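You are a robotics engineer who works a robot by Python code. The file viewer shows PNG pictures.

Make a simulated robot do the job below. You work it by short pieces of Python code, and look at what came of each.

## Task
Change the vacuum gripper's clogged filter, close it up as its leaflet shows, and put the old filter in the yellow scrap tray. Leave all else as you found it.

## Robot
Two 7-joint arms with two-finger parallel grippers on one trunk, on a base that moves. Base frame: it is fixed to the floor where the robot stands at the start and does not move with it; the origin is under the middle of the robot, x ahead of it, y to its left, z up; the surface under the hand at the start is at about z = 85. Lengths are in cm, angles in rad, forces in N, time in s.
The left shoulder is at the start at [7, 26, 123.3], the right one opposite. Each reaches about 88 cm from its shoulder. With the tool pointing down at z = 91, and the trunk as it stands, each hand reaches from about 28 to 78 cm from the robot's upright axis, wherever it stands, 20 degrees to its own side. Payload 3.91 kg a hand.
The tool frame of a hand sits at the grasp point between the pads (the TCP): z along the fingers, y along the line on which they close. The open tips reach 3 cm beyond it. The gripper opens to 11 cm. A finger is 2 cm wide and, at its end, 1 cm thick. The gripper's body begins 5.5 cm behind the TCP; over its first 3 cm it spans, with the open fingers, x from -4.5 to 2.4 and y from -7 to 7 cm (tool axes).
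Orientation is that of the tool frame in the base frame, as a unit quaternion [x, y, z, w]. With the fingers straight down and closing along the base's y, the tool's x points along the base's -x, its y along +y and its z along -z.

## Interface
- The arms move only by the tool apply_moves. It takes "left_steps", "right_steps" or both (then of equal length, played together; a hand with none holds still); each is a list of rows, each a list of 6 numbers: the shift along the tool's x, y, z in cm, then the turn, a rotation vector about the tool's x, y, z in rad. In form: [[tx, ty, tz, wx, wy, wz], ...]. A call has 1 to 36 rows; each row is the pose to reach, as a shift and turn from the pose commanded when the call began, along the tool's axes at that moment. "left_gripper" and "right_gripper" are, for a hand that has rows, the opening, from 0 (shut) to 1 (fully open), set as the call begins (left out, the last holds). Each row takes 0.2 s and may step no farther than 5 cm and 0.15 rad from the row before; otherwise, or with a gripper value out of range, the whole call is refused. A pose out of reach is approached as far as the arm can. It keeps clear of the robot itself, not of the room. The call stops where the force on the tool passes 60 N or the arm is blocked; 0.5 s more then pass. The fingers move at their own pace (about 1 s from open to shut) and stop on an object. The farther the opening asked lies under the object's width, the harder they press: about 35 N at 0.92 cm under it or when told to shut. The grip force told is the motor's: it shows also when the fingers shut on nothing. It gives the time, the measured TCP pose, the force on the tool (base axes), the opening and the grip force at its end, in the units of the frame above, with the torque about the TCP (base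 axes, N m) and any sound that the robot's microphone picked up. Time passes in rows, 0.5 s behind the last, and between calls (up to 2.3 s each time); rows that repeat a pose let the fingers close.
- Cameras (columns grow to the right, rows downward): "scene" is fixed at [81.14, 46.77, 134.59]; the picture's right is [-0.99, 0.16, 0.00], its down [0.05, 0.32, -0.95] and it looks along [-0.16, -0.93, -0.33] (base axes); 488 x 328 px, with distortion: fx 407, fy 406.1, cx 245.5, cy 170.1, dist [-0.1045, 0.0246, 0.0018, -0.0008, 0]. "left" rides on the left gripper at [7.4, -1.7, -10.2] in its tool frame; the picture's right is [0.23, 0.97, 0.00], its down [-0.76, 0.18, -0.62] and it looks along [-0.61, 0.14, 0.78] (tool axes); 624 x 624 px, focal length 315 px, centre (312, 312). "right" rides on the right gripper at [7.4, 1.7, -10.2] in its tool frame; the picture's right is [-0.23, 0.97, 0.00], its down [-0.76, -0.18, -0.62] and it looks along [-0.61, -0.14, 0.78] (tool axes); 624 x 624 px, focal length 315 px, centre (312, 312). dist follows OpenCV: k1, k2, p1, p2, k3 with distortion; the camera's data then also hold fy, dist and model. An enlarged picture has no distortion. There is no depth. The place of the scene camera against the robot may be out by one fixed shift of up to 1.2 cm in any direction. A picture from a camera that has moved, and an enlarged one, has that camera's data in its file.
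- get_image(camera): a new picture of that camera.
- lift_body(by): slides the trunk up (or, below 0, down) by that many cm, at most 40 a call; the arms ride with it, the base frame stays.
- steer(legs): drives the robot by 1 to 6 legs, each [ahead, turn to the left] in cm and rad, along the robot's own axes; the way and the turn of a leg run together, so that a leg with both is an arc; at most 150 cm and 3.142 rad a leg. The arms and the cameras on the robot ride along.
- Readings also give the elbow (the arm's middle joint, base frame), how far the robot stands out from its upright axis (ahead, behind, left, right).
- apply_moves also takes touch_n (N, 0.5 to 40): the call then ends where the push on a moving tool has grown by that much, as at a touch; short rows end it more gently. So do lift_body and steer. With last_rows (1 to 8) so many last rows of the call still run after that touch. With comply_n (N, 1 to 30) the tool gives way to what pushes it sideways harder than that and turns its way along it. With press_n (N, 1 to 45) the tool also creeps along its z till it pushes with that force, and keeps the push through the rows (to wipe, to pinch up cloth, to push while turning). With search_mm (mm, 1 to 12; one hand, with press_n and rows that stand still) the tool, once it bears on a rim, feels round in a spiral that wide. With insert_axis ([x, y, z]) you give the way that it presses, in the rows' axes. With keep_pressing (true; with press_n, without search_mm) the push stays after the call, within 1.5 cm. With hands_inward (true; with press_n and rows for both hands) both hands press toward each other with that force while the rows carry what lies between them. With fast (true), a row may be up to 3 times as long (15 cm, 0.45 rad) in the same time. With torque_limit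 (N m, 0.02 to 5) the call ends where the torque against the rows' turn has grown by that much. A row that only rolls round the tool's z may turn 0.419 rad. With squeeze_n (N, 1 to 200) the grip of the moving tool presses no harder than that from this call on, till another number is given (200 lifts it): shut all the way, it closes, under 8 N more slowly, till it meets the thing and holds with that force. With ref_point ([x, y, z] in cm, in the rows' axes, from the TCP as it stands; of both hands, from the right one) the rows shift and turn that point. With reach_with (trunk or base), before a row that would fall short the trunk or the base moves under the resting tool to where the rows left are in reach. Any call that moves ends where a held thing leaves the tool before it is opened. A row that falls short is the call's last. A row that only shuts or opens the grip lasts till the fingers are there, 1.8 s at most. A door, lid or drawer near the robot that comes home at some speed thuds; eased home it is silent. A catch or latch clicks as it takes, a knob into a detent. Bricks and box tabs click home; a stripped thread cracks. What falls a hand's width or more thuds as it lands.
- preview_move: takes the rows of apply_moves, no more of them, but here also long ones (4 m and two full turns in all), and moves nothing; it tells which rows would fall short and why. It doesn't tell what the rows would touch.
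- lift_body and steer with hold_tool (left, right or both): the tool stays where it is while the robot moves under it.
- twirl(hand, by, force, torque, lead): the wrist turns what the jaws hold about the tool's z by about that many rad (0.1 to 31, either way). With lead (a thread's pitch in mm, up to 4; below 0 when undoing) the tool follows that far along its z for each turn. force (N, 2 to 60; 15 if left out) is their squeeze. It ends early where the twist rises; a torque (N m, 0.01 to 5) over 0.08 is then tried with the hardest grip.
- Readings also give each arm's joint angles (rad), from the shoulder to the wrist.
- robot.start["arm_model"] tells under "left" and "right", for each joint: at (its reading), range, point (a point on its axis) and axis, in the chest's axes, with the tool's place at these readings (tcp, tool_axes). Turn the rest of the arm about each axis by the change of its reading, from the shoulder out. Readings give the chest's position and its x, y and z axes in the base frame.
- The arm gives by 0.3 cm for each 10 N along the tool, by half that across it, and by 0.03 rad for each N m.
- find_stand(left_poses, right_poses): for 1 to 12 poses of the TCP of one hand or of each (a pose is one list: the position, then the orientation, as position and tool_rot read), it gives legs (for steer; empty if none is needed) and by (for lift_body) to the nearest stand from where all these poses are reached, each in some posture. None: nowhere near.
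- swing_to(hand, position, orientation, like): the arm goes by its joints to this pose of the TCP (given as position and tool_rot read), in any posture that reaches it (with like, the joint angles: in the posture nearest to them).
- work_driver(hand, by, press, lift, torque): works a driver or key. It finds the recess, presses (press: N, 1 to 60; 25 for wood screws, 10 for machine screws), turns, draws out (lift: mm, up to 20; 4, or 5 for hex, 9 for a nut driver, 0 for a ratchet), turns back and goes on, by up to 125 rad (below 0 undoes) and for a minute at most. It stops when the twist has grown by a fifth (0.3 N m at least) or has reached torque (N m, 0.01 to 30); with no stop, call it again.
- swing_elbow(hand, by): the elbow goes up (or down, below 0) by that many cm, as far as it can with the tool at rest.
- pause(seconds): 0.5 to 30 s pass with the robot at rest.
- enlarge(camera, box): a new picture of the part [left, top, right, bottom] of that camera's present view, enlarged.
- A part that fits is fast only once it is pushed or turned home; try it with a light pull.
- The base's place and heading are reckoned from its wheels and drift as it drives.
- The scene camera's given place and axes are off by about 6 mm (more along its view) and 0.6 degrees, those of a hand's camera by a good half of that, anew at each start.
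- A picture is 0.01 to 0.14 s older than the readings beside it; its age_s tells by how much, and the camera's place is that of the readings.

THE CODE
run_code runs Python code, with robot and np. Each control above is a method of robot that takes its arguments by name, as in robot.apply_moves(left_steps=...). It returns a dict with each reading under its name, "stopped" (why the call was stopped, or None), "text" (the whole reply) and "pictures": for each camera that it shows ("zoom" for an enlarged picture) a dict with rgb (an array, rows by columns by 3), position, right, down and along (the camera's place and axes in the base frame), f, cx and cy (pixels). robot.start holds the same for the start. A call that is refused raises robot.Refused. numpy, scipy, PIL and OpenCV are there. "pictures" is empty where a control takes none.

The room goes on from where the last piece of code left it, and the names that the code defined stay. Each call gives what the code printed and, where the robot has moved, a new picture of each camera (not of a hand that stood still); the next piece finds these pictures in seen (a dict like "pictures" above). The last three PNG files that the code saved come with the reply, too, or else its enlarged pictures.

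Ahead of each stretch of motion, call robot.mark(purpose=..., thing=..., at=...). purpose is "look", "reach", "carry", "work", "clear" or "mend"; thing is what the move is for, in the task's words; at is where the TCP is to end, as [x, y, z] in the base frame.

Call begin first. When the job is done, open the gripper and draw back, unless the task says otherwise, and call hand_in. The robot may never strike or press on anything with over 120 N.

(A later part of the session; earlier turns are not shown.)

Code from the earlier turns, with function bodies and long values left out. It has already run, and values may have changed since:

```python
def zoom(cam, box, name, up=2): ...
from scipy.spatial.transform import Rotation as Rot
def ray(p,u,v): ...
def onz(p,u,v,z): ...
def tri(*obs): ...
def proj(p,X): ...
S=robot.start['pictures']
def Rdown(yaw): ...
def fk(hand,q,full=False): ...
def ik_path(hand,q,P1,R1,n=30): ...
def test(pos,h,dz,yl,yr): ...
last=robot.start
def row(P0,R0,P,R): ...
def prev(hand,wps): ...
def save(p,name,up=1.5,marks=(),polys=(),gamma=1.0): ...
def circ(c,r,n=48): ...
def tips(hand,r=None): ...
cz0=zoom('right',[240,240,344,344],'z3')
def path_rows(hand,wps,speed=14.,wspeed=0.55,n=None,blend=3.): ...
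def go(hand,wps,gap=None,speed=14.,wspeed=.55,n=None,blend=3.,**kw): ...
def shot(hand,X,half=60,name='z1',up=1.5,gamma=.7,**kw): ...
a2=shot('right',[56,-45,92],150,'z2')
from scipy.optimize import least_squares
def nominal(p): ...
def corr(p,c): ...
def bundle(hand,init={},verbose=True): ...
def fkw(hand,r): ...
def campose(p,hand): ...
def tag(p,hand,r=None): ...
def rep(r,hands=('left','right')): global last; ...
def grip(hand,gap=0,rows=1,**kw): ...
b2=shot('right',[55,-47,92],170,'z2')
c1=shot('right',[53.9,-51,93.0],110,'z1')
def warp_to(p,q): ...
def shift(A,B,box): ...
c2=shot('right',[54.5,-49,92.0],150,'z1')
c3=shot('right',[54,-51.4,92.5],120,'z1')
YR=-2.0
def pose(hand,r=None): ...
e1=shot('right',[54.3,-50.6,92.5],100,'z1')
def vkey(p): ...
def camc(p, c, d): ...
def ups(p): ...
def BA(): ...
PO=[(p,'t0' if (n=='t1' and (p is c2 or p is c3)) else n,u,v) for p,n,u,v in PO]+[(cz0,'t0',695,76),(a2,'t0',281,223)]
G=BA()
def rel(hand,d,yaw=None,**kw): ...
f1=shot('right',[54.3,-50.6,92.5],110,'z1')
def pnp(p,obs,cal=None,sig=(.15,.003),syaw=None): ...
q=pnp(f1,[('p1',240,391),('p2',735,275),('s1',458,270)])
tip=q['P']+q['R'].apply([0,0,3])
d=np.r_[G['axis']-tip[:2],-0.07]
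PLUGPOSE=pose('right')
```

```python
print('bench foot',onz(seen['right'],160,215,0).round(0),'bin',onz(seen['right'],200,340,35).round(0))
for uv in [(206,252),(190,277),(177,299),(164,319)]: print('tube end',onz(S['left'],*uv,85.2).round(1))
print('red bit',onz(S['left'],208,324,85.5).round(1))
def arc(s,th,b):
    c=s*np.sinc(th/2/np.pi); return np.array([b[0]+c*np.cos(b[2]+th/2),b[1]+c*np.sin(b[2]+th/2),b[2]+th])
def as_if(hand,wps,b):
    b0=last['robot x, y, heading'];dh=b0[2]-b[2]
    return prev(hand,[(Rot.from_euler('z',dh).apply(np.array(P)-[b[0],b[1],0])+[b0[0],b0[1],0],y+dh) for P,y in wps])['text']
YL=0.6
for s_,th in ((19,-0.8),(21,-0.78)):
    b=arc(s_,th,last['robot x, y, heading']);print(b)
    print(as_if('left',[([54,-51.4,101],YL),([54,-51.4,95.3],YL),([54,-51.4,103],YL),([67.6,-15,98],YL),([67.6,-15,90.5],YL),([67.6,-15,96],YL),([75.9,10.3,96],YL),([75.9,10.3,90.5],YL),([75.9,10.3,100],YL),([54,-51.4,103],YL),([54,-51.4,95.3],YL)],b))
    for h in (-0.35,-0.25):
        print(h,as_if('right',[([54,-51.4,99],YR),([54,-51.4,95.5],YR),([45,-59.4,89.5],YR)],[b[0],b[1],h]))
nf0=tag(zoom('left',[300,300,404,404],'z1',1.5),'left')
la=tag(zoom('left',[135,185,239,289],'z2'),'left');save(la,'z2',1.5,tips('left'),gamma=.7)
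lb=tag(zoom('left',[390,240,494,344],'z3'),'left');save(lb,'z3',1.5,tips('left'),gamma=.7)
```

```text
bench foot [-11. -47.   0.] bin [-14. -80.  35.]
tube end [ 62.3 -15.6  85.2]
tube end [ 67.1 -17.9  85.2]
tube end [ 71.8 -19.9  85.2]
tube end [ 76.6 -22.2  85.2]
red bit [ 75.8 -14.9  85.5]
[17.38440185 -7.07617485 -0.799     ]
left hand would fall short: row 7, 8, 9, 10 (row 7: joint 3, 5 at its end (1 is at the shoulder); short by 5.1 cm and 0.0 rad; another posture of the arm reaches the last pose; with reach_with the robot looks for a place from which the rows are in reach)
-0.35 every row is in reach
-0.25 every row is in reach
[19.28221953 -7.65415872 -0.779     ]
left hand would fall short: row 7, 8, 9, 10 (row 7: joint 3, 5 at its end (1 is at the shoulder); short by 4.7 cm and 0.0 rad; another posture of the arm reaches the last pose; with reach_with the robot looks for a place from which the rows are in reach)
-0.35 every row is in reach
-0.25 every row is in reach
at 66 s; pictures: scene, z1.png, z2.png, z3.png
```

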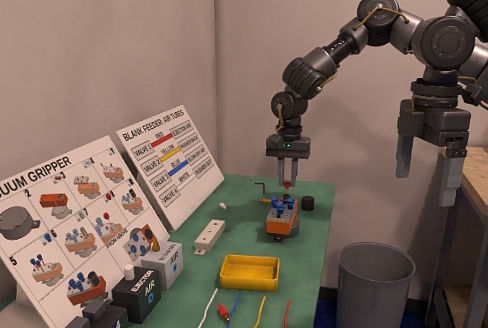

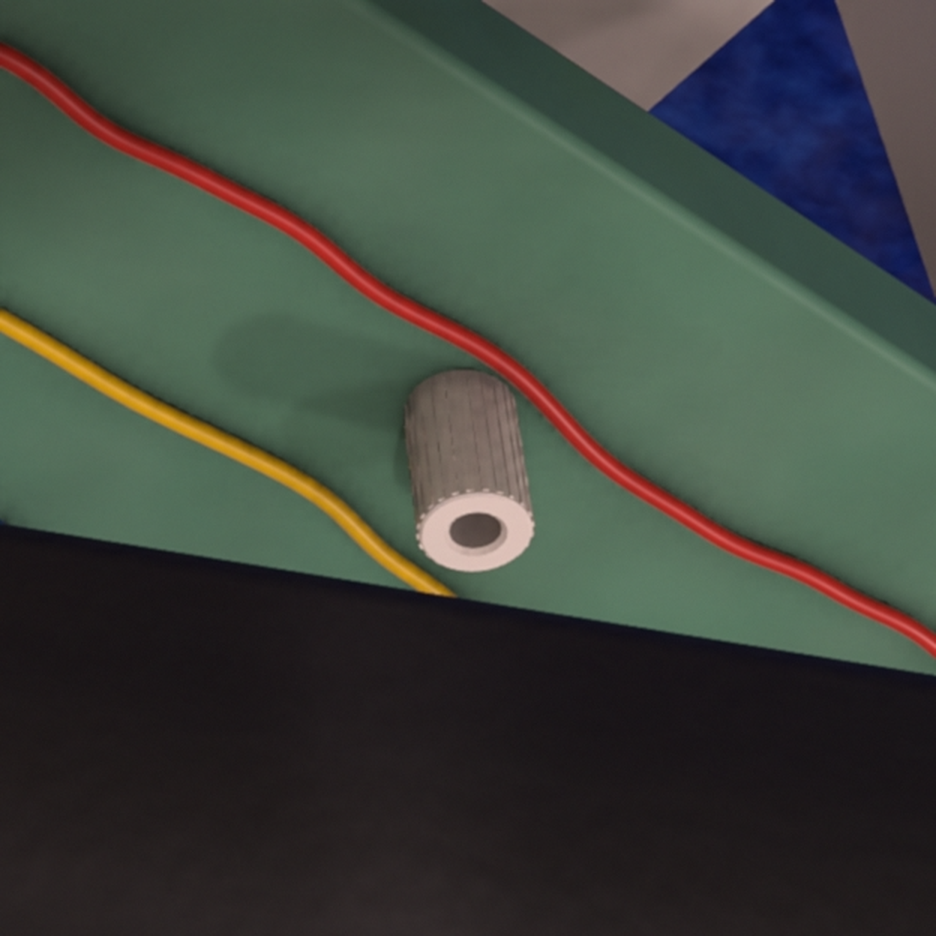

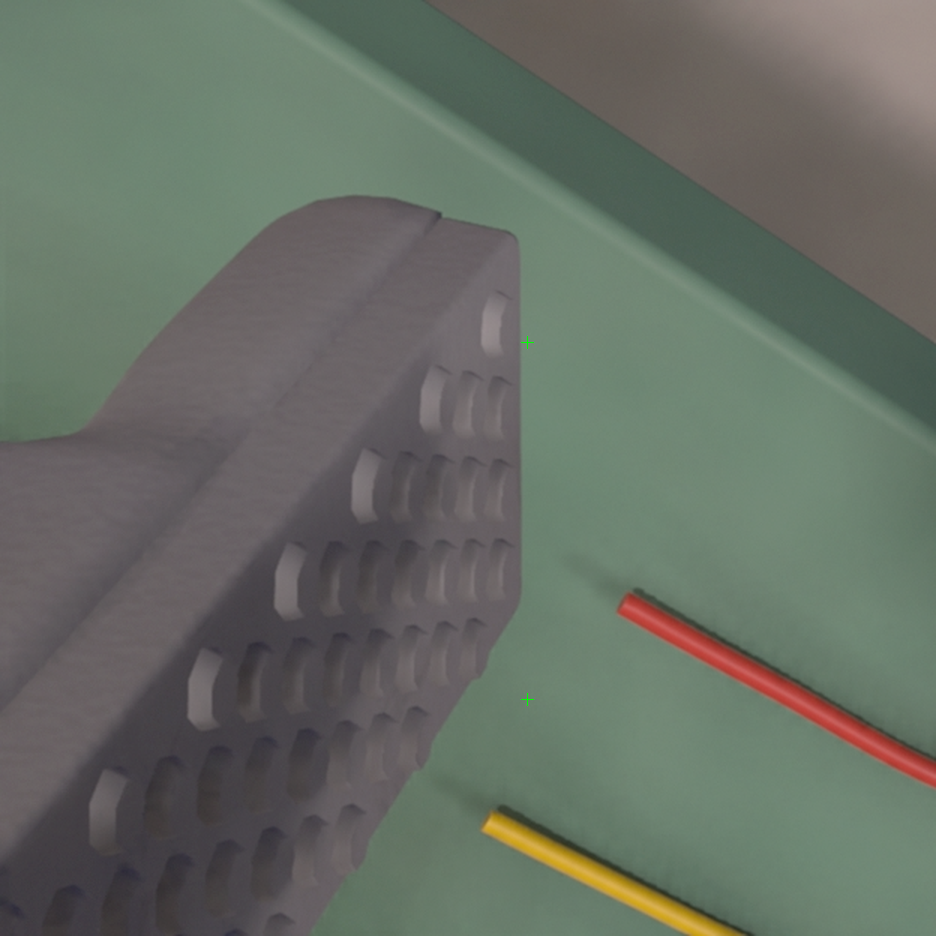

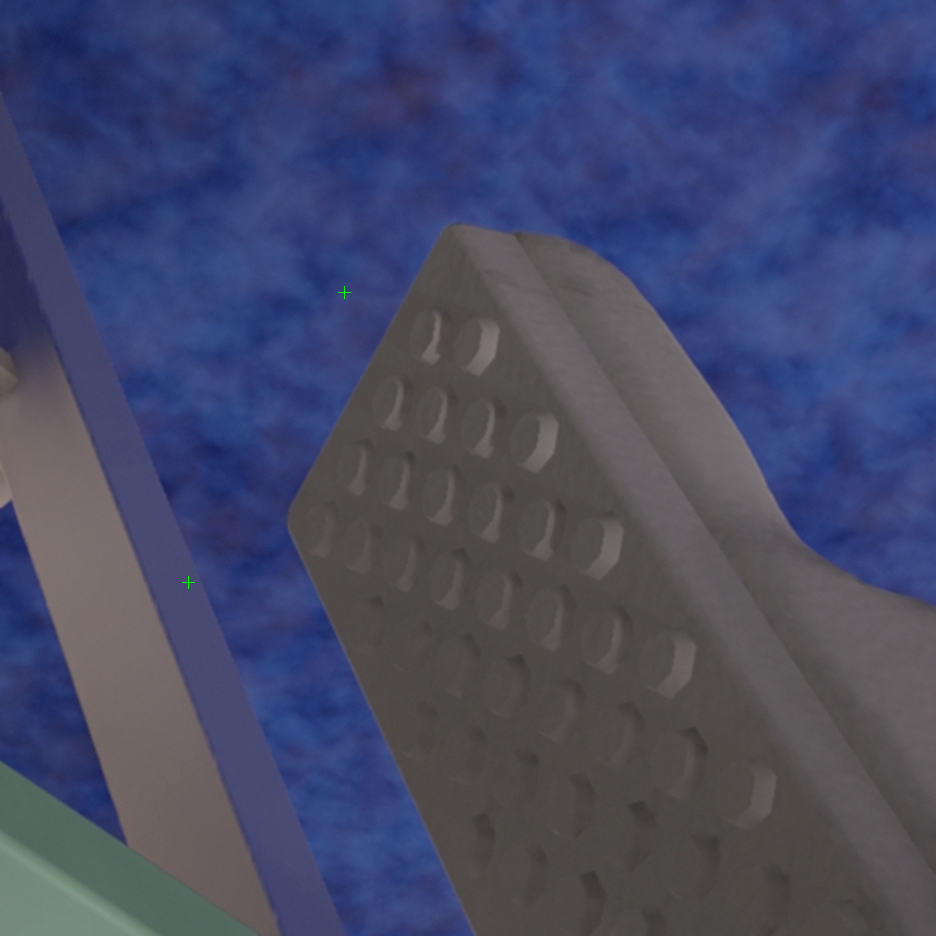

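```python
def legs_end(legs,b=None):
    b=np.array(last['robot x, y, heading']) if b is None else b
    for s_,th in legs: b=arc(s_,th,b)
    return b
NF=[75.9,10.3];PK=[57.5,-32.5]
def lseq(dz=0,y2=YL): return [(np.array(P)-[0,0,dz],y) for P,y in [([54,-51.4,101],YL),([54,-51.4,95.3],YL),([54,-51.4,103],YL),(PK+[100],YL),(PK+[90.5],YL),(PK+[97],YL),(NF+[96],y2),(NF+[90.5],y2),(NF+[100],y2),([54,-51.4,103],YL),([54,-51.4,95.3],YL)]]
for legs,dz,y2 in [([[13,-0.8]],0,YL),([[13,-0.8]],0,1.2),([[16,-0.7]],0,YL),([[16,-0.7]],0,1.2),([[0,-0.65],[17,0]],0,1.2),([[16,-0.75]],6,1.2),([[19,-0.8]],10,1.2),([[0,-0.6],[24,0]],0,1.2)]:
    b=legs_end(legs);print(legs,dz,y2,b.round(2),as_if('left',lseq(dz,y2),b)[:150])
```

```text
[[13, -0.8]] 0 0.6 [12.   -4.81 -0.8 ] left hand would fall short: row 7, 9 (row 7: joint 3, 5 at its end (1 is at the shoulder); short by 0.7 cm and 0.0 rad; another posture of the arm rea
[[13, -0.8]] 0 1.2 [12.   -4.81 -0.8 ] left hand would fall short: row 7, 9 (row 7: joint 3, 5 at its end (1 is at the shoulder); short by 0.7 cm and 0.0 rad; another posture of the arm rea
[[16, -0.7]] 0 0.6 [15.07 -5.25 -0.7 ] left hand would fall short: row 1, 2, 3, 10, 11 (row 1: joint 2 at its end (1 is at the shoulder); short by 4.0 cm and 0.244 rad; no clear posture rea
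[[16, -0.7]] 0 1.2 [15.07 -5.25 -0.7 ] left hand would fall short: row 1, 2, 3, 10, 11 (row 1: joint 2 at its end (1 is at the shoulder); short by 4.0 cm and 0.244 rad; no clear posture rea
[[0, -0.65], [17, 0]] 0 1.2 [ 13.88 -10.16  -0.65] every row is in reach
[[16, -0.75]] 6 1.2 [14.89 -5.6  -0.75] left hand would fall short: row 2, 11 (row 2: joint 2 at its end (1 is at the shoulder); short by 4.4 cm and 0.0 rad; the last pose is in reach with t
[[19, -0.8]] 10 1.2 [17.38 -7.08 -0.8 ] every row is in reach
[[0, -0.6], [24, 0]] 0 1.2 [ 20.16 -13.42  -0.6 ] left hand would fall short: row 9 (row 9: joint 3, 5 at its end (1 is at the shoulder); short by 2.5 cm and 0.0 rad; another posture of the arm reache
at 66 s; pictures: scene
```

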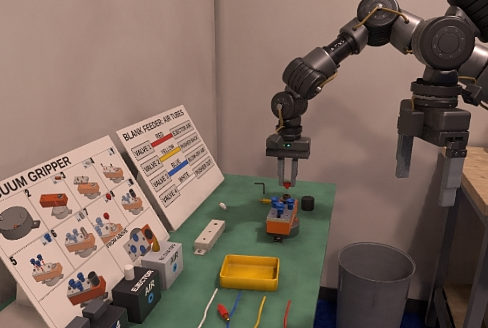

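```python
for legs in ([[0,-0.7],[16,0]],[[0,-0.68],[17,0]],[[0,-0.72],[14.5,0]]):
    b=legs_end(legs);print(legs,b.round(2))
    for db in ([0,0,0],[0,0,.05],[0,0,-.06]):
        print('  ',db,as_if('left',lseq(0,1.0),b+db)[:130])
    print('  R',as_if('right',[([54,-51.4,99],YR),([54,-51.4,95.5],YR),([45,-59.4,89.5],YR)],[b[0],b[1],-0.2]))
    print('  L end',as_if('left',[(PK+[100],YL),(PK+[90.5],YL),([68,-25.7,91],YL)],[b[0],b[1],-0.2])[:130])
```

```text
[[0, -0.7], [16, 0]] [ 12.59 -10.19  -0.7 ]
   [0, 0, 0] left hand would fall short: row 9 (row 9: joint 3, 5 at its end (1 is at the shoulder); short by 2.5 cm and 0.0 rad; another postu
   [0, 0, 0.05] every row is in reach
   [0, 0, -0.06] left hand would fall short: row 7, 8, 9, 10, 11 (row 7: joint 3, 5 at its end (1 is at the shoulder); short by 4.5 cm and 0.035 ra
  R every row is in reach
  L end every row is in reach
[[0, -0.68], [17, 0]] [ 13.57 -10.57  -0.68]
   [0, 0, 0] left hand would fall short: row 9 (row 9: joint 3, 5 at its end (1 is at the shoulder); short by 2.0 cm and 0.0 rad; another postu
   [0, 0, 0.05] every row is in reach
   [0, 0, -0.06] left hand would fall short: row 7, 8, 9, 10, 11 (row 7: joint 3, 5 at its end (1 is at the shoulder); short by 3.8 cm and 0.035 ra
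  R every row is in reach
  L end every row is in reach
[[0, -0.72], [14.5, 0]] [11.25 -9.44 -0.72]
   [0, 0, 0] left hand would fall short: row 9 (row 9: joint 3, 5 at its end (1 is at the shoulder); short by 2.5 cm and 0.0 rad; another postu
   [0, 0, 0.05] every row is in reach
   [0, 0, -0.06] left hand would fall short: row 7, 8, 9, 10, 11 (row 7: joint 3, 5 at its end (1 is at the shoulder); short by 4.6 cm and 0.035 ra
  R every row is in reach
  L end every row is in reach
at 66 s; pictures: scene
```

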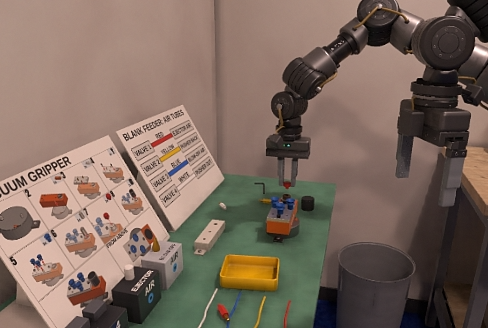

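```python
robot.mark(purpose='reach',thing='clogged filter',at=[54,-51.4,95.3])
r=rep(robot.steer(legs=[[0,-0.66],[16.5,0]]))
print(last['robot x, y, heading'],last['chest position'],last['chest axes'])
h1=shot('left',[55,-47,91],90,'z1')
```

```text
t 69.8 stopped: None {}
left read [46.78, -40.44, 115.67] cam [ 46.68 -40.55 115.52] fk [ 46.76 -40.66 115.63] yaw,tilt [-0.649  0.001 -0.   ] F [0.0, -0.6, 0.0] T [-0.02, 0.01, 0.0] gap 11.01 grip 0.0 q [2.456, -0.178, -2.189, 1.676, -0.667, 0.785, -2.765]
right read [24.85, -83.07, 99.28] cam [ 24.9  -83.01  99.13] fk [ 24.75 -83.16  99.24] yaw,tilt [-2.649  0.003 -0.005] F [-0.6, 0.7, -0.3] T [-0.03, 0.0, 0.0] gap 2.07 grip 20.9 q [-0.922, 2.459, 0.213, 1.524, -0.681, 0.524, -1.976]
[12.84, -9.55, -0.653] [12.89, -9.91, 123.43] [[0.7966, -0.6045, 0.0009], [0.6045, 0.7966, 0.0003], [-0.0008, 0.0003, 1.0]]
at 70 s; pictures: scene, right, left, z1.png
```

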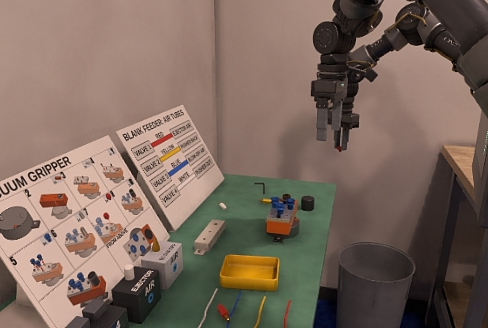

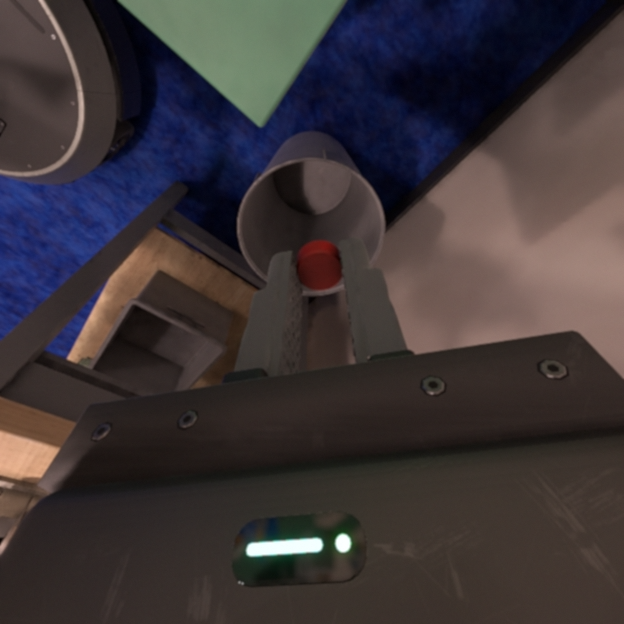

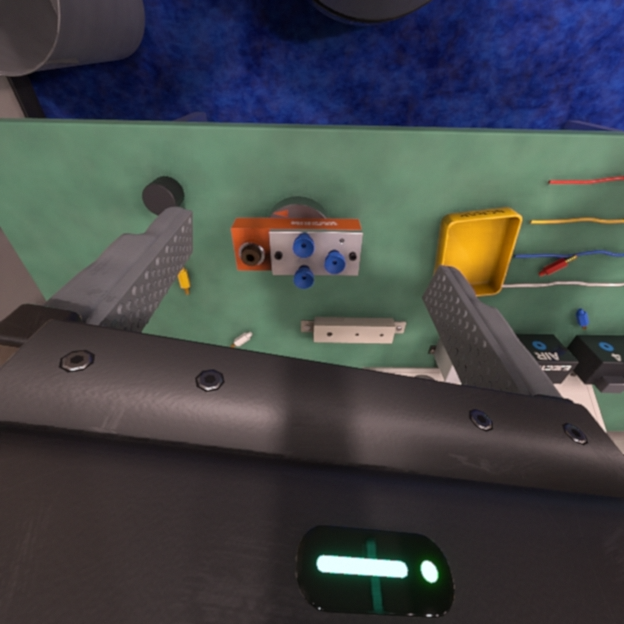

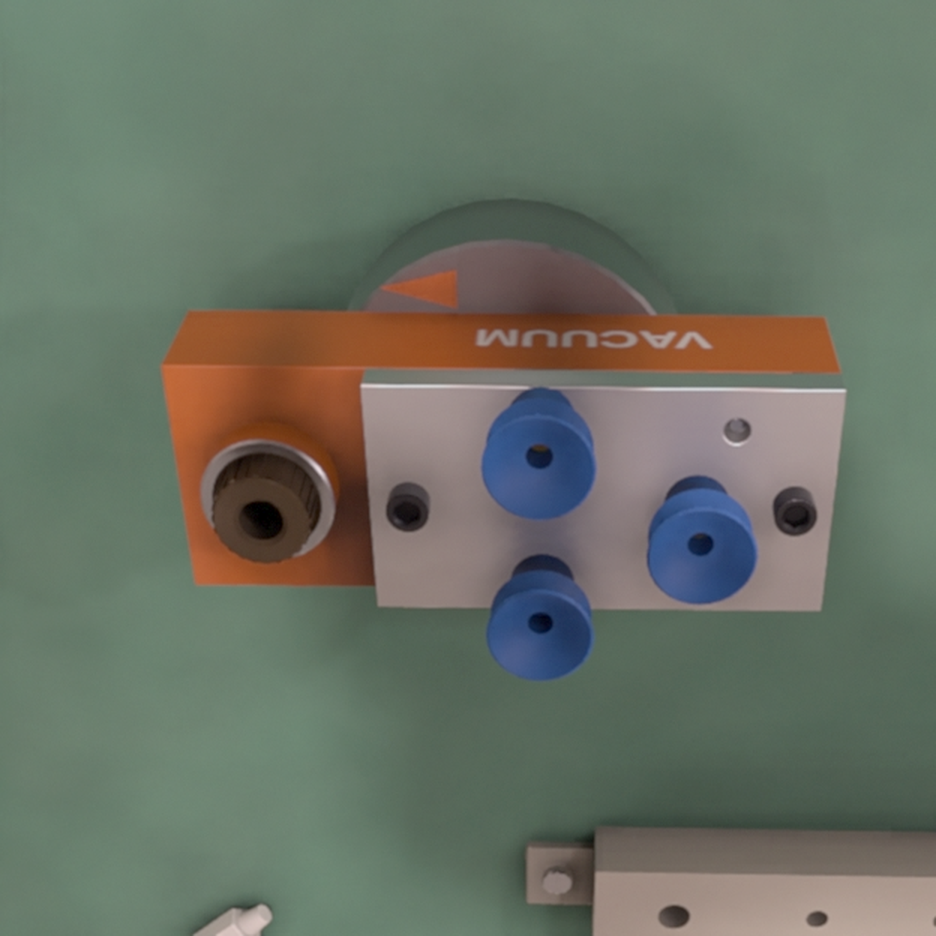

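```python
LF=[(la,1,-1,519,233),(la,-1,-1,521,603),(lb,1,1,451,221),(lb,-1,1,284,522)]
LO=[(h1,n,u,v) for n,u,v in [('bb1',188,310),('bt1',163,364),('bt2',194,584),('p1',361,383),('p2',377,606),('p3',846,390),('p4',822,611),('bb3',826,317),('h1',737,431),('s1',407,513),('t0',379,287),('t1',457,269),('t2',458,309),('sc',557,882),('wb',595,827)]]
C0=np.array([54,-51.4,92.])
def drift(p,D):
    q=dict(p);R=Rot.from_euler('z',D[3])
    for k in ('position','P'): q[k]=C0+R.apply(p[k]-C0)+D[:3]
    for k in ('right','down','along'): q[k]=R.apply(p[k])
    q['R']=R*p['R'];return q
def to_odo(X,D): return C0+Rot.from_euler('z',-D[3]).apply(np.array(X,float)-D[:3]-C0)
def LBA():
    vs=[]
    for o in LO:
        if vkey(o[0]) not in vs: vs.append(vkey(o[0]))
    f=G['fing']
    def cam(p,x):
        i=10+6*vs.index(vkey(p));return drift(camc(p,x[:6],x[i:i+6]),x[6:10])
    def res(x):
        r=list(x[:6]/np.array([.3]*3+[.006]*3))+list(x[6:10]/[1.5,1.5,.25,.02])+list(x[10:]/np.tile([.07]*3+[.002]*3,len(vs)))
        cache={}
        for p,n,u,v in LO:
            if id(p) not in cache: cache[id(p)]=cam(p,x)
            r+=list((proj(cache[id(p)],G[n])*1.5-[u,v])/(4 if n in('sc','wb') else 2))
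        for p,sx,sy,u,v in LF:
            r+=list((proj(corr(p,x[:6]),p['P']+p['R'].apply([sx*f[0],sy*(p['gap']/2+f[2]),f[1]]))*1.5-[u,v])/4)
        return np.array(r)
    s=least_squares(res,np.zeros(10+6*len(vs)));G['left']=s.x[:6];G['D']=s.x[6:10]
    q=cam(LO[-1][0],s.x)
    print('cal',s.x[:6].round(3),'drift',s.x[6:10].round(3),'max',np.abs(s.fun).max().round(1),'P',q['P'].round(2),'tip',(q['P']+q['R'].apply([0,0,3])).round(2));return q
q=LBA()
T=to_odo([*G['axis'],98.4],G['D']);print(T)
wp=[(T+[-0.5,0.8,3],YL-0.1),(T,YL)]
pv=robot.preview_move(left_steps=path_rows('left',wp))['text'];print(pv)
assert 'every' in pv and np.linalg.norm(G['D'][:3])<3
robot.mark(purpose='reach',thing='clogged filter',at=[T[0],T[1],95.4])
go('left',wp,gap=3.4)
h2=shot('left',T+[.3,.8,-6],120,'z1')
hs=shot('scene',[54,-51,93],41,'z3',up=2)
```

```text
cal [-0.614 -0.148  0.368  0.005  0.003  0.   ] drift [ 0.736  0.167 -0.212  0.002] max 2.0 P [ 47.4  -40.4  115.29] tip [ 47.39 -40.4  112.29]
[ 53.20729289 -51.55422496  98.61214307]
every row is in reach
t 73.1 stopped: None {"left joints allow a turn about the tool's z of": [1.047, -5.236]}
left read [53.31, -51.54, 98.49] cam [ 53.36 -51.6   98.47] fk [ 53.26 -51.41  98.6 ] yaw,tilt [ 0.598 -0.004  0.001] F [-0.5, 0.0, 0.7] T [0.01, 0.02, 0.0] gap 3.41 grip 0.0 q [1.862, -0.414, -2.278, 0.927, -1.016, 0.689, -2.023]
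at 73 s; pictures: scene, left, z1.png, z3.png
```

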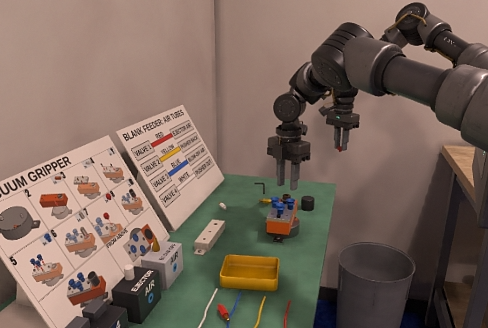

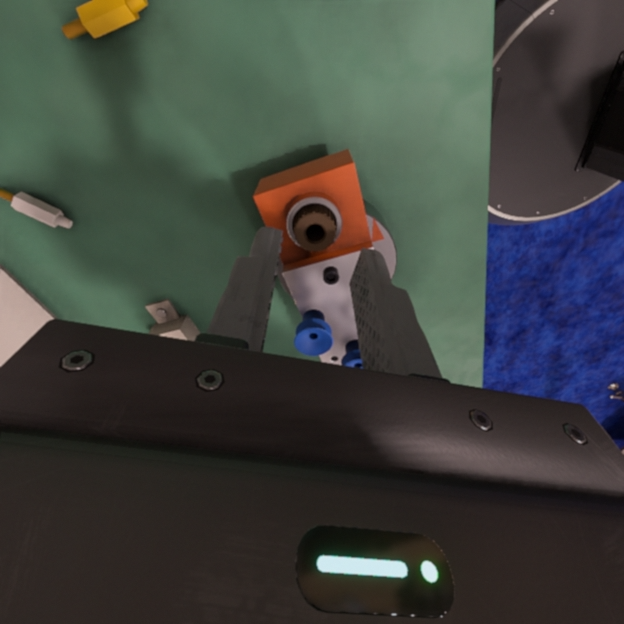

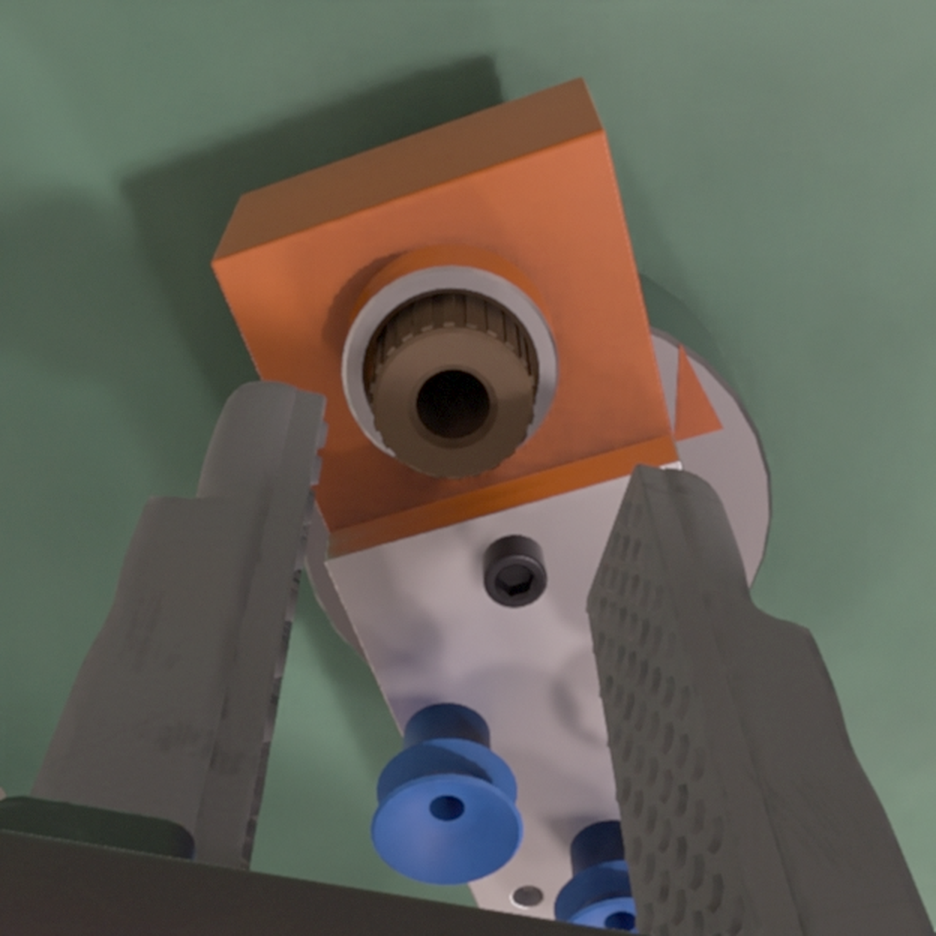

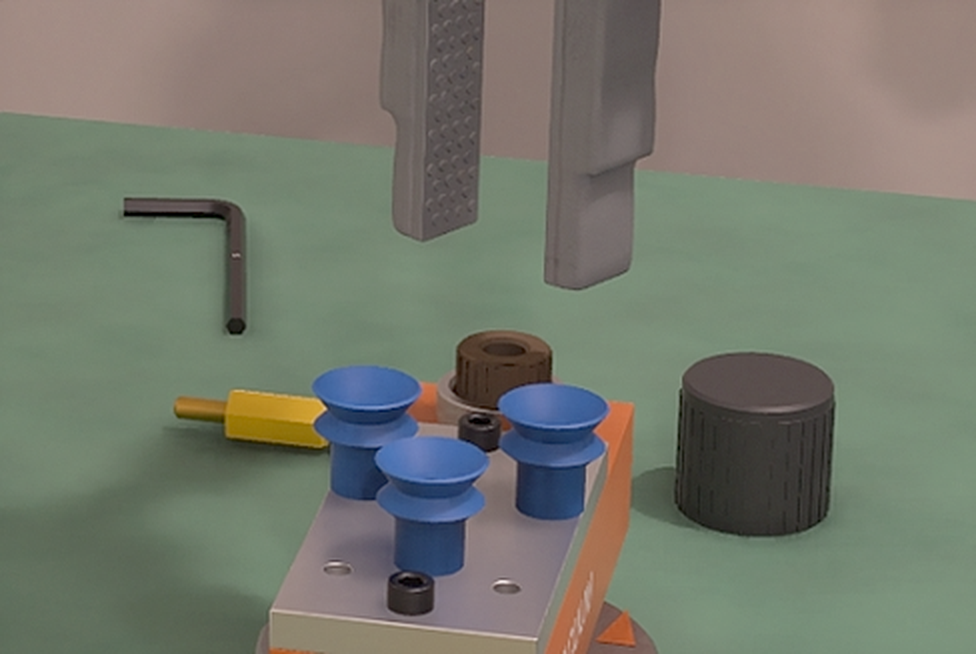

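```python
LO+=[(h2,n,u,v) for n,u,v in [('bb1',582,78),('bt1',605,130),('bt2',212,263),('p2',326,562),('p1',682,463),('s1',516,580),('t0',681,342),('t1',724,429)]]
LF+=[(h2,1,-1,327,395),(h2,1,1,637,463),(h2,-1,1,585,605)]
q=LBA()
sc=corr({**hs,'P':hs['position'],'R':Rot.identity()},G['scene'])
print('scene check',[(proj(sc,q['P']+q['R'].apply([sx,sy*1.78,3]))*2).round(0) for sx in(-1,1) for sy in (-1,1)],proj(sc,[*G['axis'],93.17])*2)
d=np.r_[G['axis'],95.37]-q['P'];print(d)
print(robot.preview_move(left_steps=path_rows('left',[(pose('left')[0]+d,YL)],n=5))['text'])
print(prev('left',[(pose('left')[0]+d+[0,-.5,-1],YL)])['text'])
```

```text
cal [-0.599 -0.135  0.38   0.006  0.002  0.   ] drift [ 0.598  0.324 -0.032 -0.   ] max 2.1 P [ 53.9  -51.2   98.53] tip [ 53.91 -51.2   95.53]
scene check [array([421., 244.]), array([542., 285.]), array([479., 222.]), array([599., 263.])] [503.09320661 346.58024065]
[ 0.04754329 -0.18827678 -3.16002487]
every row is in reach
left hand would fall short: row 1 (row 1: joint 2 at its end (1 is at the shoulder); short by 2.8 cm and 0.0 rad; no clear posture reaches the last pose from here; it does with the base 10.0 cm ahead and 0.0 to the left; it does with the tool turned by [-0.209, -0.157, 0.0] rad about the base axes; with reach_with the robot looks for a place from which the rows are in reach)
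at 73 s; pictures: scene
```

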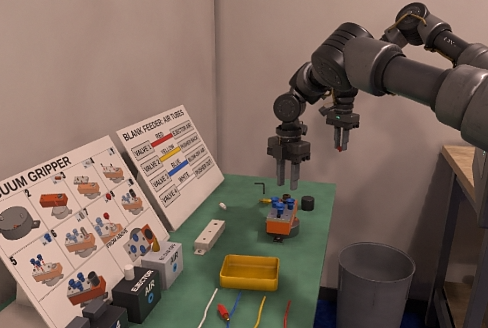

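```python
for e in ([0,0,-.5],[0,0,-1.2],[0,-.3,0],[0,-.3,-.6],[0,-.5,-1],[-.3,-.3,-.6],[0,-1,-1]):
    print(e,robot.preview_move(left_steps=path_rows('left',[(pose('left')[0]+d+e,YL)],n=8))['text'][:140])
print(last['chest position'])
```

```text
[0, 0, -0.5] left hand would fall short: row 7, 8 (row 7: joint 2 at its end (1 is at the shoulder); short by 0.4 cm and 0.0 rad; the last pose is in rea
[0, 0, -1.2] left hand would fall short: row 6, 7, 8 (row 6: joint 2 at its end (1 is at the shoulder); short by 0.4 cm and 0.0 rad; the last pose is in 
[0, -0.3, 0] left hand would fall short: row 5, 6, 7, 8 (row 5: joint 2 at its end (1 is at the shoulder); short by 0.4 cm and 0.0 rad; no clear posture 
[0, -0.3, -0.6] left hand would fall short: row 4, 5, 6, 7, 8 (row 4: joint 2 at its end (1 is at the shoulder); short by 0.3 cm and 0.0 rad; no clear postu
[0, -0.5, -1] left hand would fall short: row 4, 5, 6, 7, 8 (row 4: joint 2 at its end (1 is at the shoulder); short by 0.5 cm and 0.0 rad; no clear postu
[-0.3, -0.3, -0.6] left hand would fall short: row 4, 5, 6, 7, 8 (row 4: joint 2 at its end (1 is at the shoulder); short by 0.4 cm and 0.0 rad; no clear postu
[0, -1, -1] left hand would fall short: row 3, 4, 5, 6, 7, 8 (row 3: joint 2 at its end (1 is at the shoulder); short by 0.8 cm and 0.0 rad; no clear po
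[12.91, -9.74, 123.4]
at 73 s; pictures: scene
```

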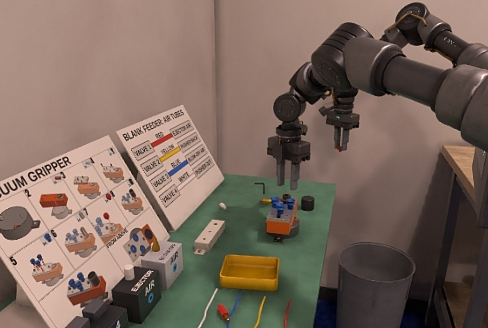

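```python
ql=corr(nf0,G['left'])
top=np.array([onz(ql,u/1.5,v/1.5,88.7) for u,v in [(418,531),(533,529),(475,492),(476,571)]]);print(top.round(2),top.mean(0))
print('base edge',onz(ql,460/1.5,370/1.5,85.0))
NFw=top.mean(0)
O=lambda X: to_odo(X,G['D'])
A=list(G['axis']);N=list(NFw[:2])
seq=[(O(P),y) for P,y in [(A+[94],YL),(A+[101],YL),(PK+[100],YL),(PK+[90.5],YL),(PK+[96],YL),(N+[96],1.0),(N+[90],1.0),(N+[95],1.0),(A+[101],YL),(A+[94],YL)]]
pv=as_if('left',seq,legs_end([[2.5,0]]));print(pv)
assert 'every' in pv
robot.mark(purpose='reach',thing='clogged filter',at=[T[0],T[1],95.4])
r=rep(robot.steer(legs=[[2.5,0]],hold_tool='left'))
h3=shot('left',T+[.3,.8,-6],120,'z1')
```

```text
[[75.33  8.25 88.7 ]
 [74.78 10.31 88.7 ]
 [74.09  8.96 88.7 ]
 [76.12  9.63 88.7 ]] [75.08039613  9.28856008 88.7       ]
base edge [74.50499737  9.16447771 85.        ]
every row is in reach
t 74.3 stopped: None {}
left read [53.2, -51.38, 98.57] cam [ 53.23 -51.55  98.63] fk [ 53.32 -51.37  98.49] yaw,tilt [ 0.597 -0.004  0.   ] F [0.0, -0.3, -0.6] T [0.01, -0.01, -0.03] gap 3.41 grip 0.1 q [1.885, -0.361, -2.189, 1.087, -1.03, 0.586, -1.946]
right read [26.79, -84.6, 99.27] cam [ 26.74 -84.58  99.12] fk [ 26.66 -84.52  99.05] yaw,tilt [-2.649  0.004 -0.003] F [0.0, -0.4, 0.2] T [0.01, -0.02, -0.02] gap 2.07 grip 20.5 q [-0.922, 2.459, 0.213, 1.524, -0.682, 0.522, -1.976]
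at 74 s; pictures: scene, right, z1.png
```

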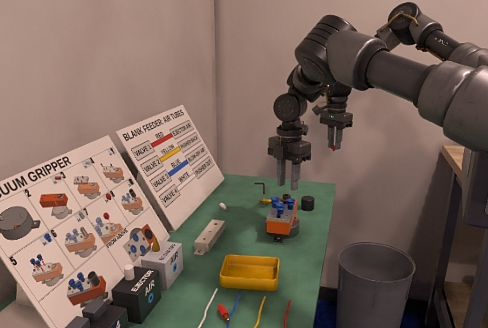

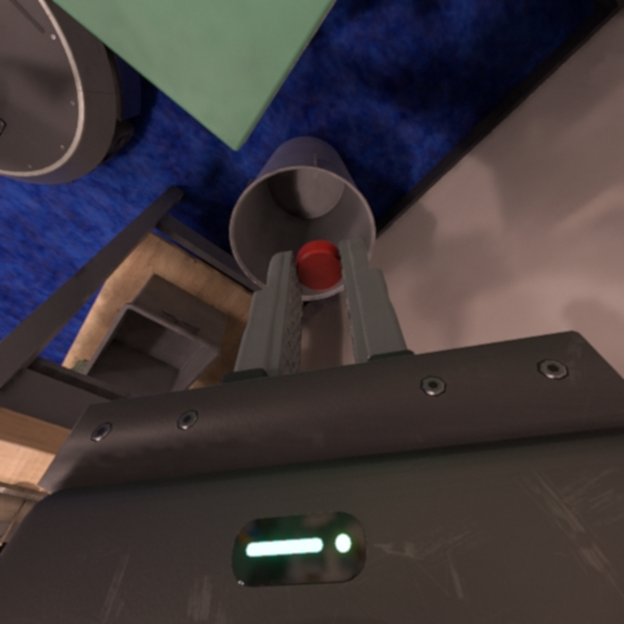

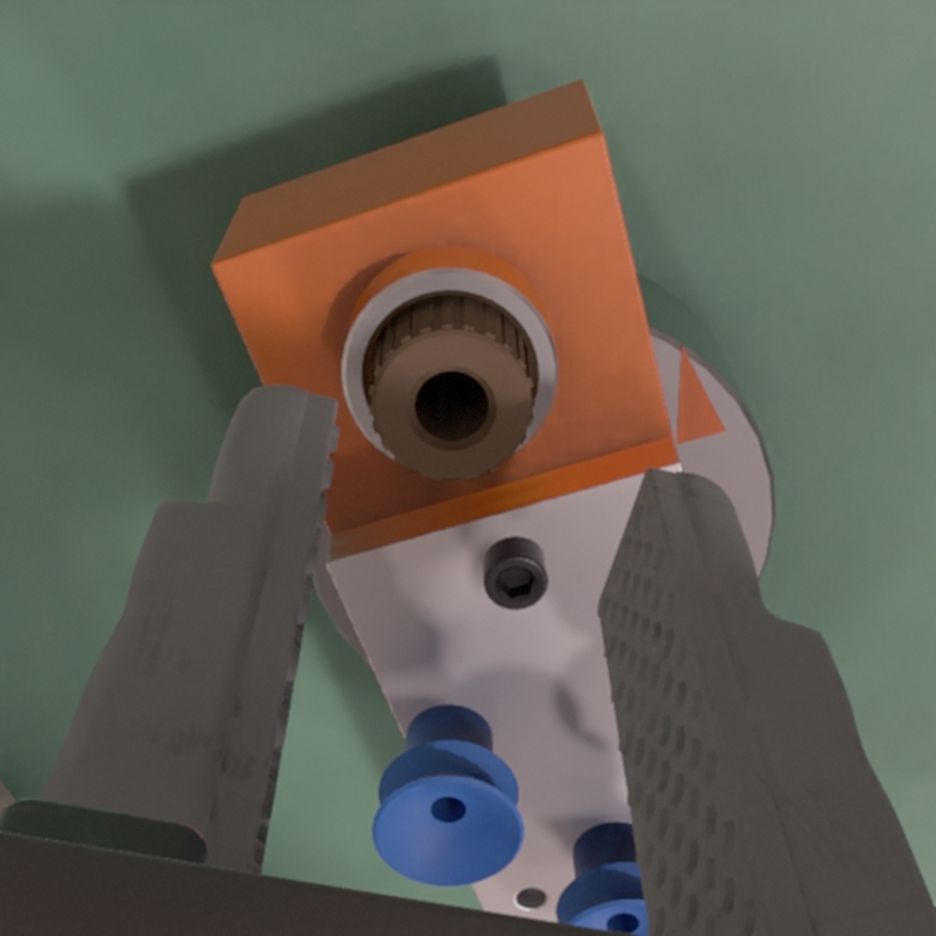

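```python
def lpnp(p,obs): return pnp(drift(p,G['D']),obs)
q=lpnp(h3,[('bb1',583,80),('bt1',604,132),('bt2',212,265),('p2',327,565),('p1',682,465),('s1',516,582),('t0',683,344),('t1',727,431)])
d=np.r_[G['axis'],95.4]-q['P'];print(d)
assert np.linalg.norm(d[:2])<.5
rel('left',d,YL,n=5)
h4=shot('left',T+[.3,.8,-6],130,'z1')
hs=shot('scene',[54,-51,93],41,'z3',up=2)
```

```text
pnp P [ 53.78 -51.08  98.59] tip [ 53.79 -51.09  95.59] d [-0.051  0.148 -0.004 -0.001 -0.001 -0.   ] max 2.5
[ 0.16435301 -0.30836472 -3.18918539]
t 75.6 stopped: None {"left joints allow a turn about the tool's z of": [1.222, -5.236]}
left read [53.49, -51.91, 95.42] cam [ 53.58 -51.88  95.44] fk [ 53.53 -51.8   95.41] yaw,tilt [ 0.597 -0.003  0.001] F [0.0, 0.0, -0.6] T [0.01, 0.03, 0.0] gap 3.41 grip 0.0 q [1.798, -0.377, -2.189, 1.016, -1.054, 0.536, -1.998]
at 76 s; pictures: scene, left, z1.png, z3.png
```

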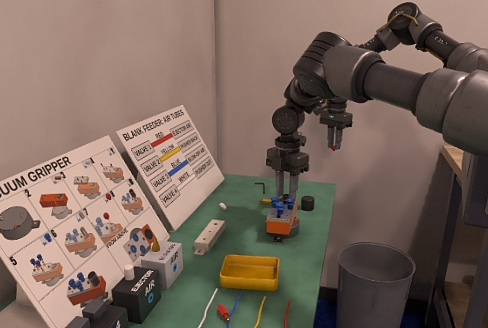

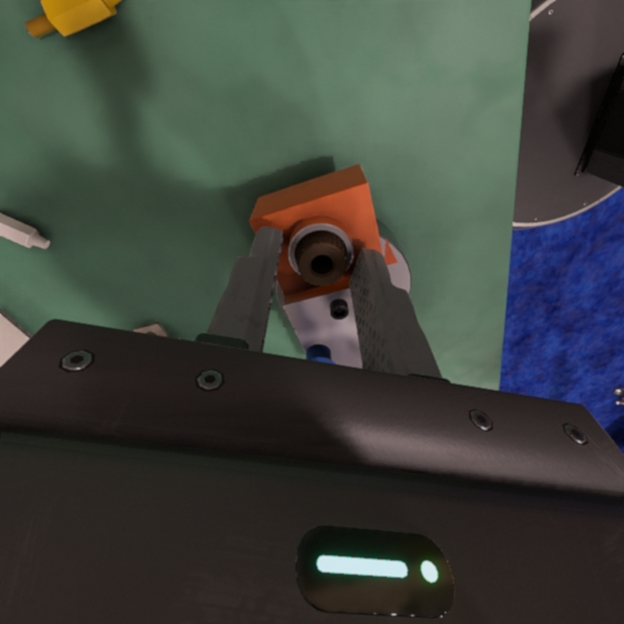

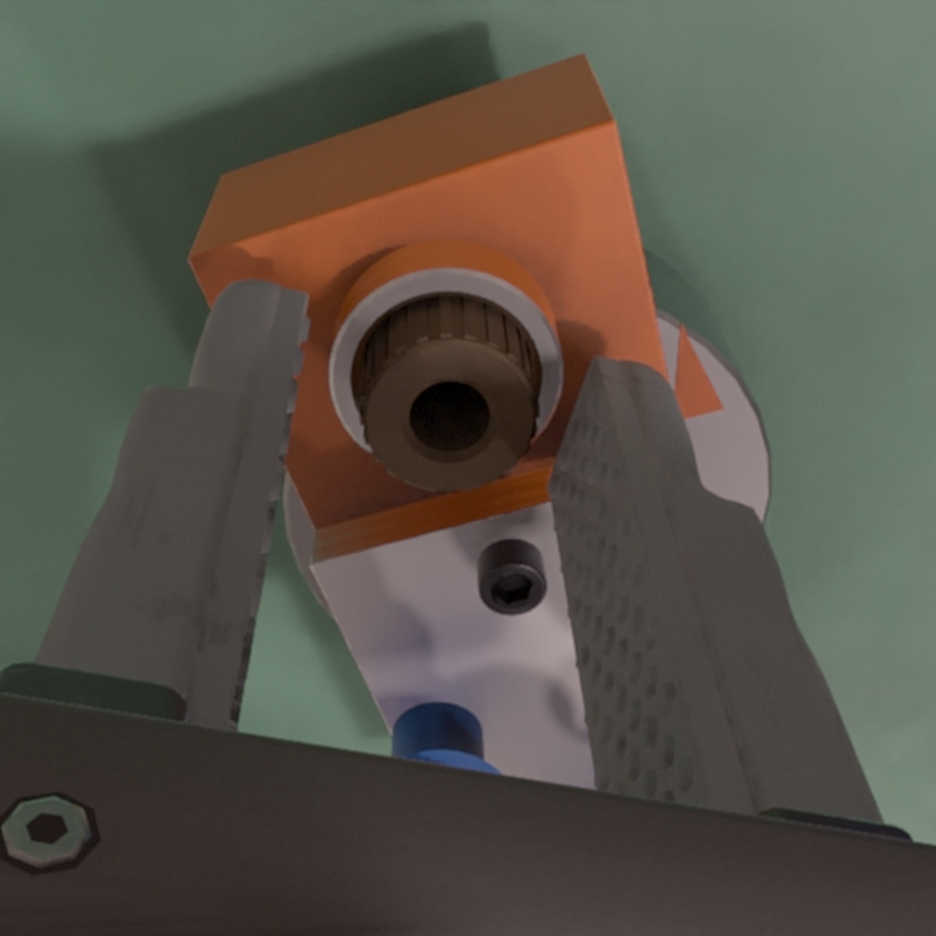

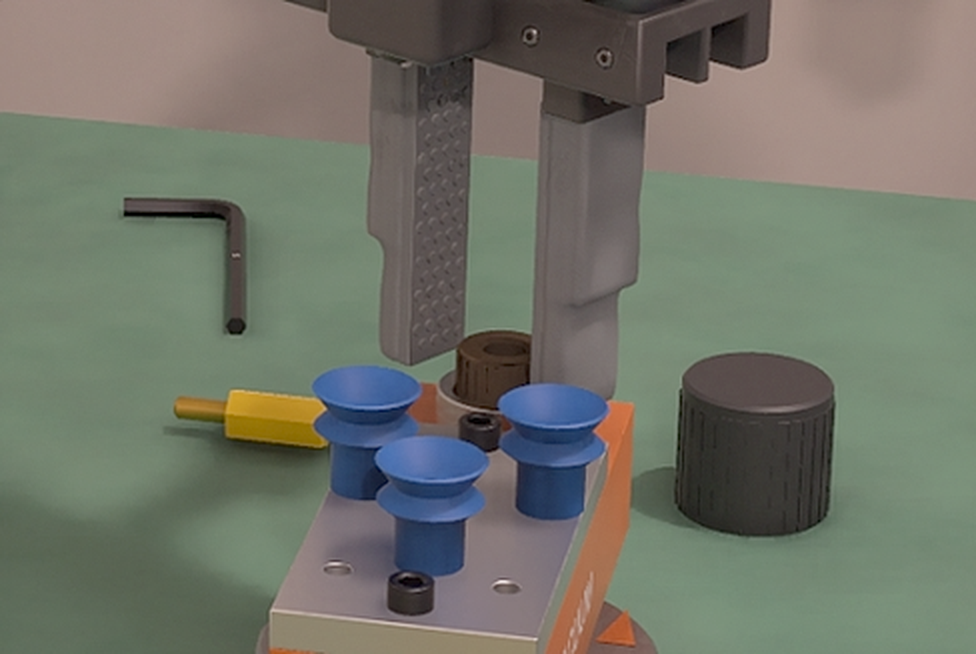

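```python
q=lpnp(h4,[('bb1',583,52),('bt1',615,120),('bt2',188,258),('p2',310,567),('s1',513,588),('t0',682,322),('t1',725,408)])
d=np.r_[G['axis'],95.38]-q['P'];print(d)
assert np.linalg.norm(d)<.4
rel('left',d*.7,YL,n=2,gap=0,squeeze_n=25)
if last['left_grasp_force']<15: grip('left',0)
h5=shot('left',T+[.3,.8,-6],130,'z1')
SEAT=pose('left');print(SEAT[0])
robot.mark(purpose='work',thing='clogged filter',at=list(SEAT[0]+[0,0,5.5]))
rel('left',[0,0,5.5],n=8)
h6=shot('left',T+[.3,.8,-4],130,'z2')
hs=shot('scene',[54,-51,94],41,'z3',up=2)
```

```text
pnp P [ 54.06 -51.43  95.38] tip [ 54.07 -51.44  92.38] d [-0.122  0.123 -0.028 -0.001 -0.    -0.002] max 2.2
[-0.11595451  0.04220589 -0.00314128]
t 76.5 stopped: None {"left joints allow a turn about the tool's z of": [1.222, -5.236]}
left read [53.3, -51.76, 95.41] cam [ 53.44 -51.69  95.4 ] fk [ 53.34 -51.7   95.5 ] yaw,tilt [0.604 0.004 0.003] F [0.7, -0.5, -0.6] T [-0.01, -0.08, -0.02] gap 2.04 grip 22.6 q [1.799, -0.374, -2.182, 1.021, -1.058, 0.538, -1.991]
[ 53.36174457 -51.71677762  95.43834527]
t 78.4 stopped: None {"left joints allow a turn about the tool's z of": [1.047, -5.236]}
left read [53.28, -51.6, 100.74] cam [ 53.25 -51.8  100.7 ] fk [ 53.39 -51.68 100.8 ] yaw,tilt [0.604 0.006 0.003] F [-0.5, 0.2, -0.3] T [0.0, -0.04, 0.0] gap 2.02 grip 22.5 q [1.902, -0.361, -2.142, 1.045, -1.101, 0.613, -1.997]
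at 78 s; pictures: scene, left, z1.png, z2.png, z3.png
```

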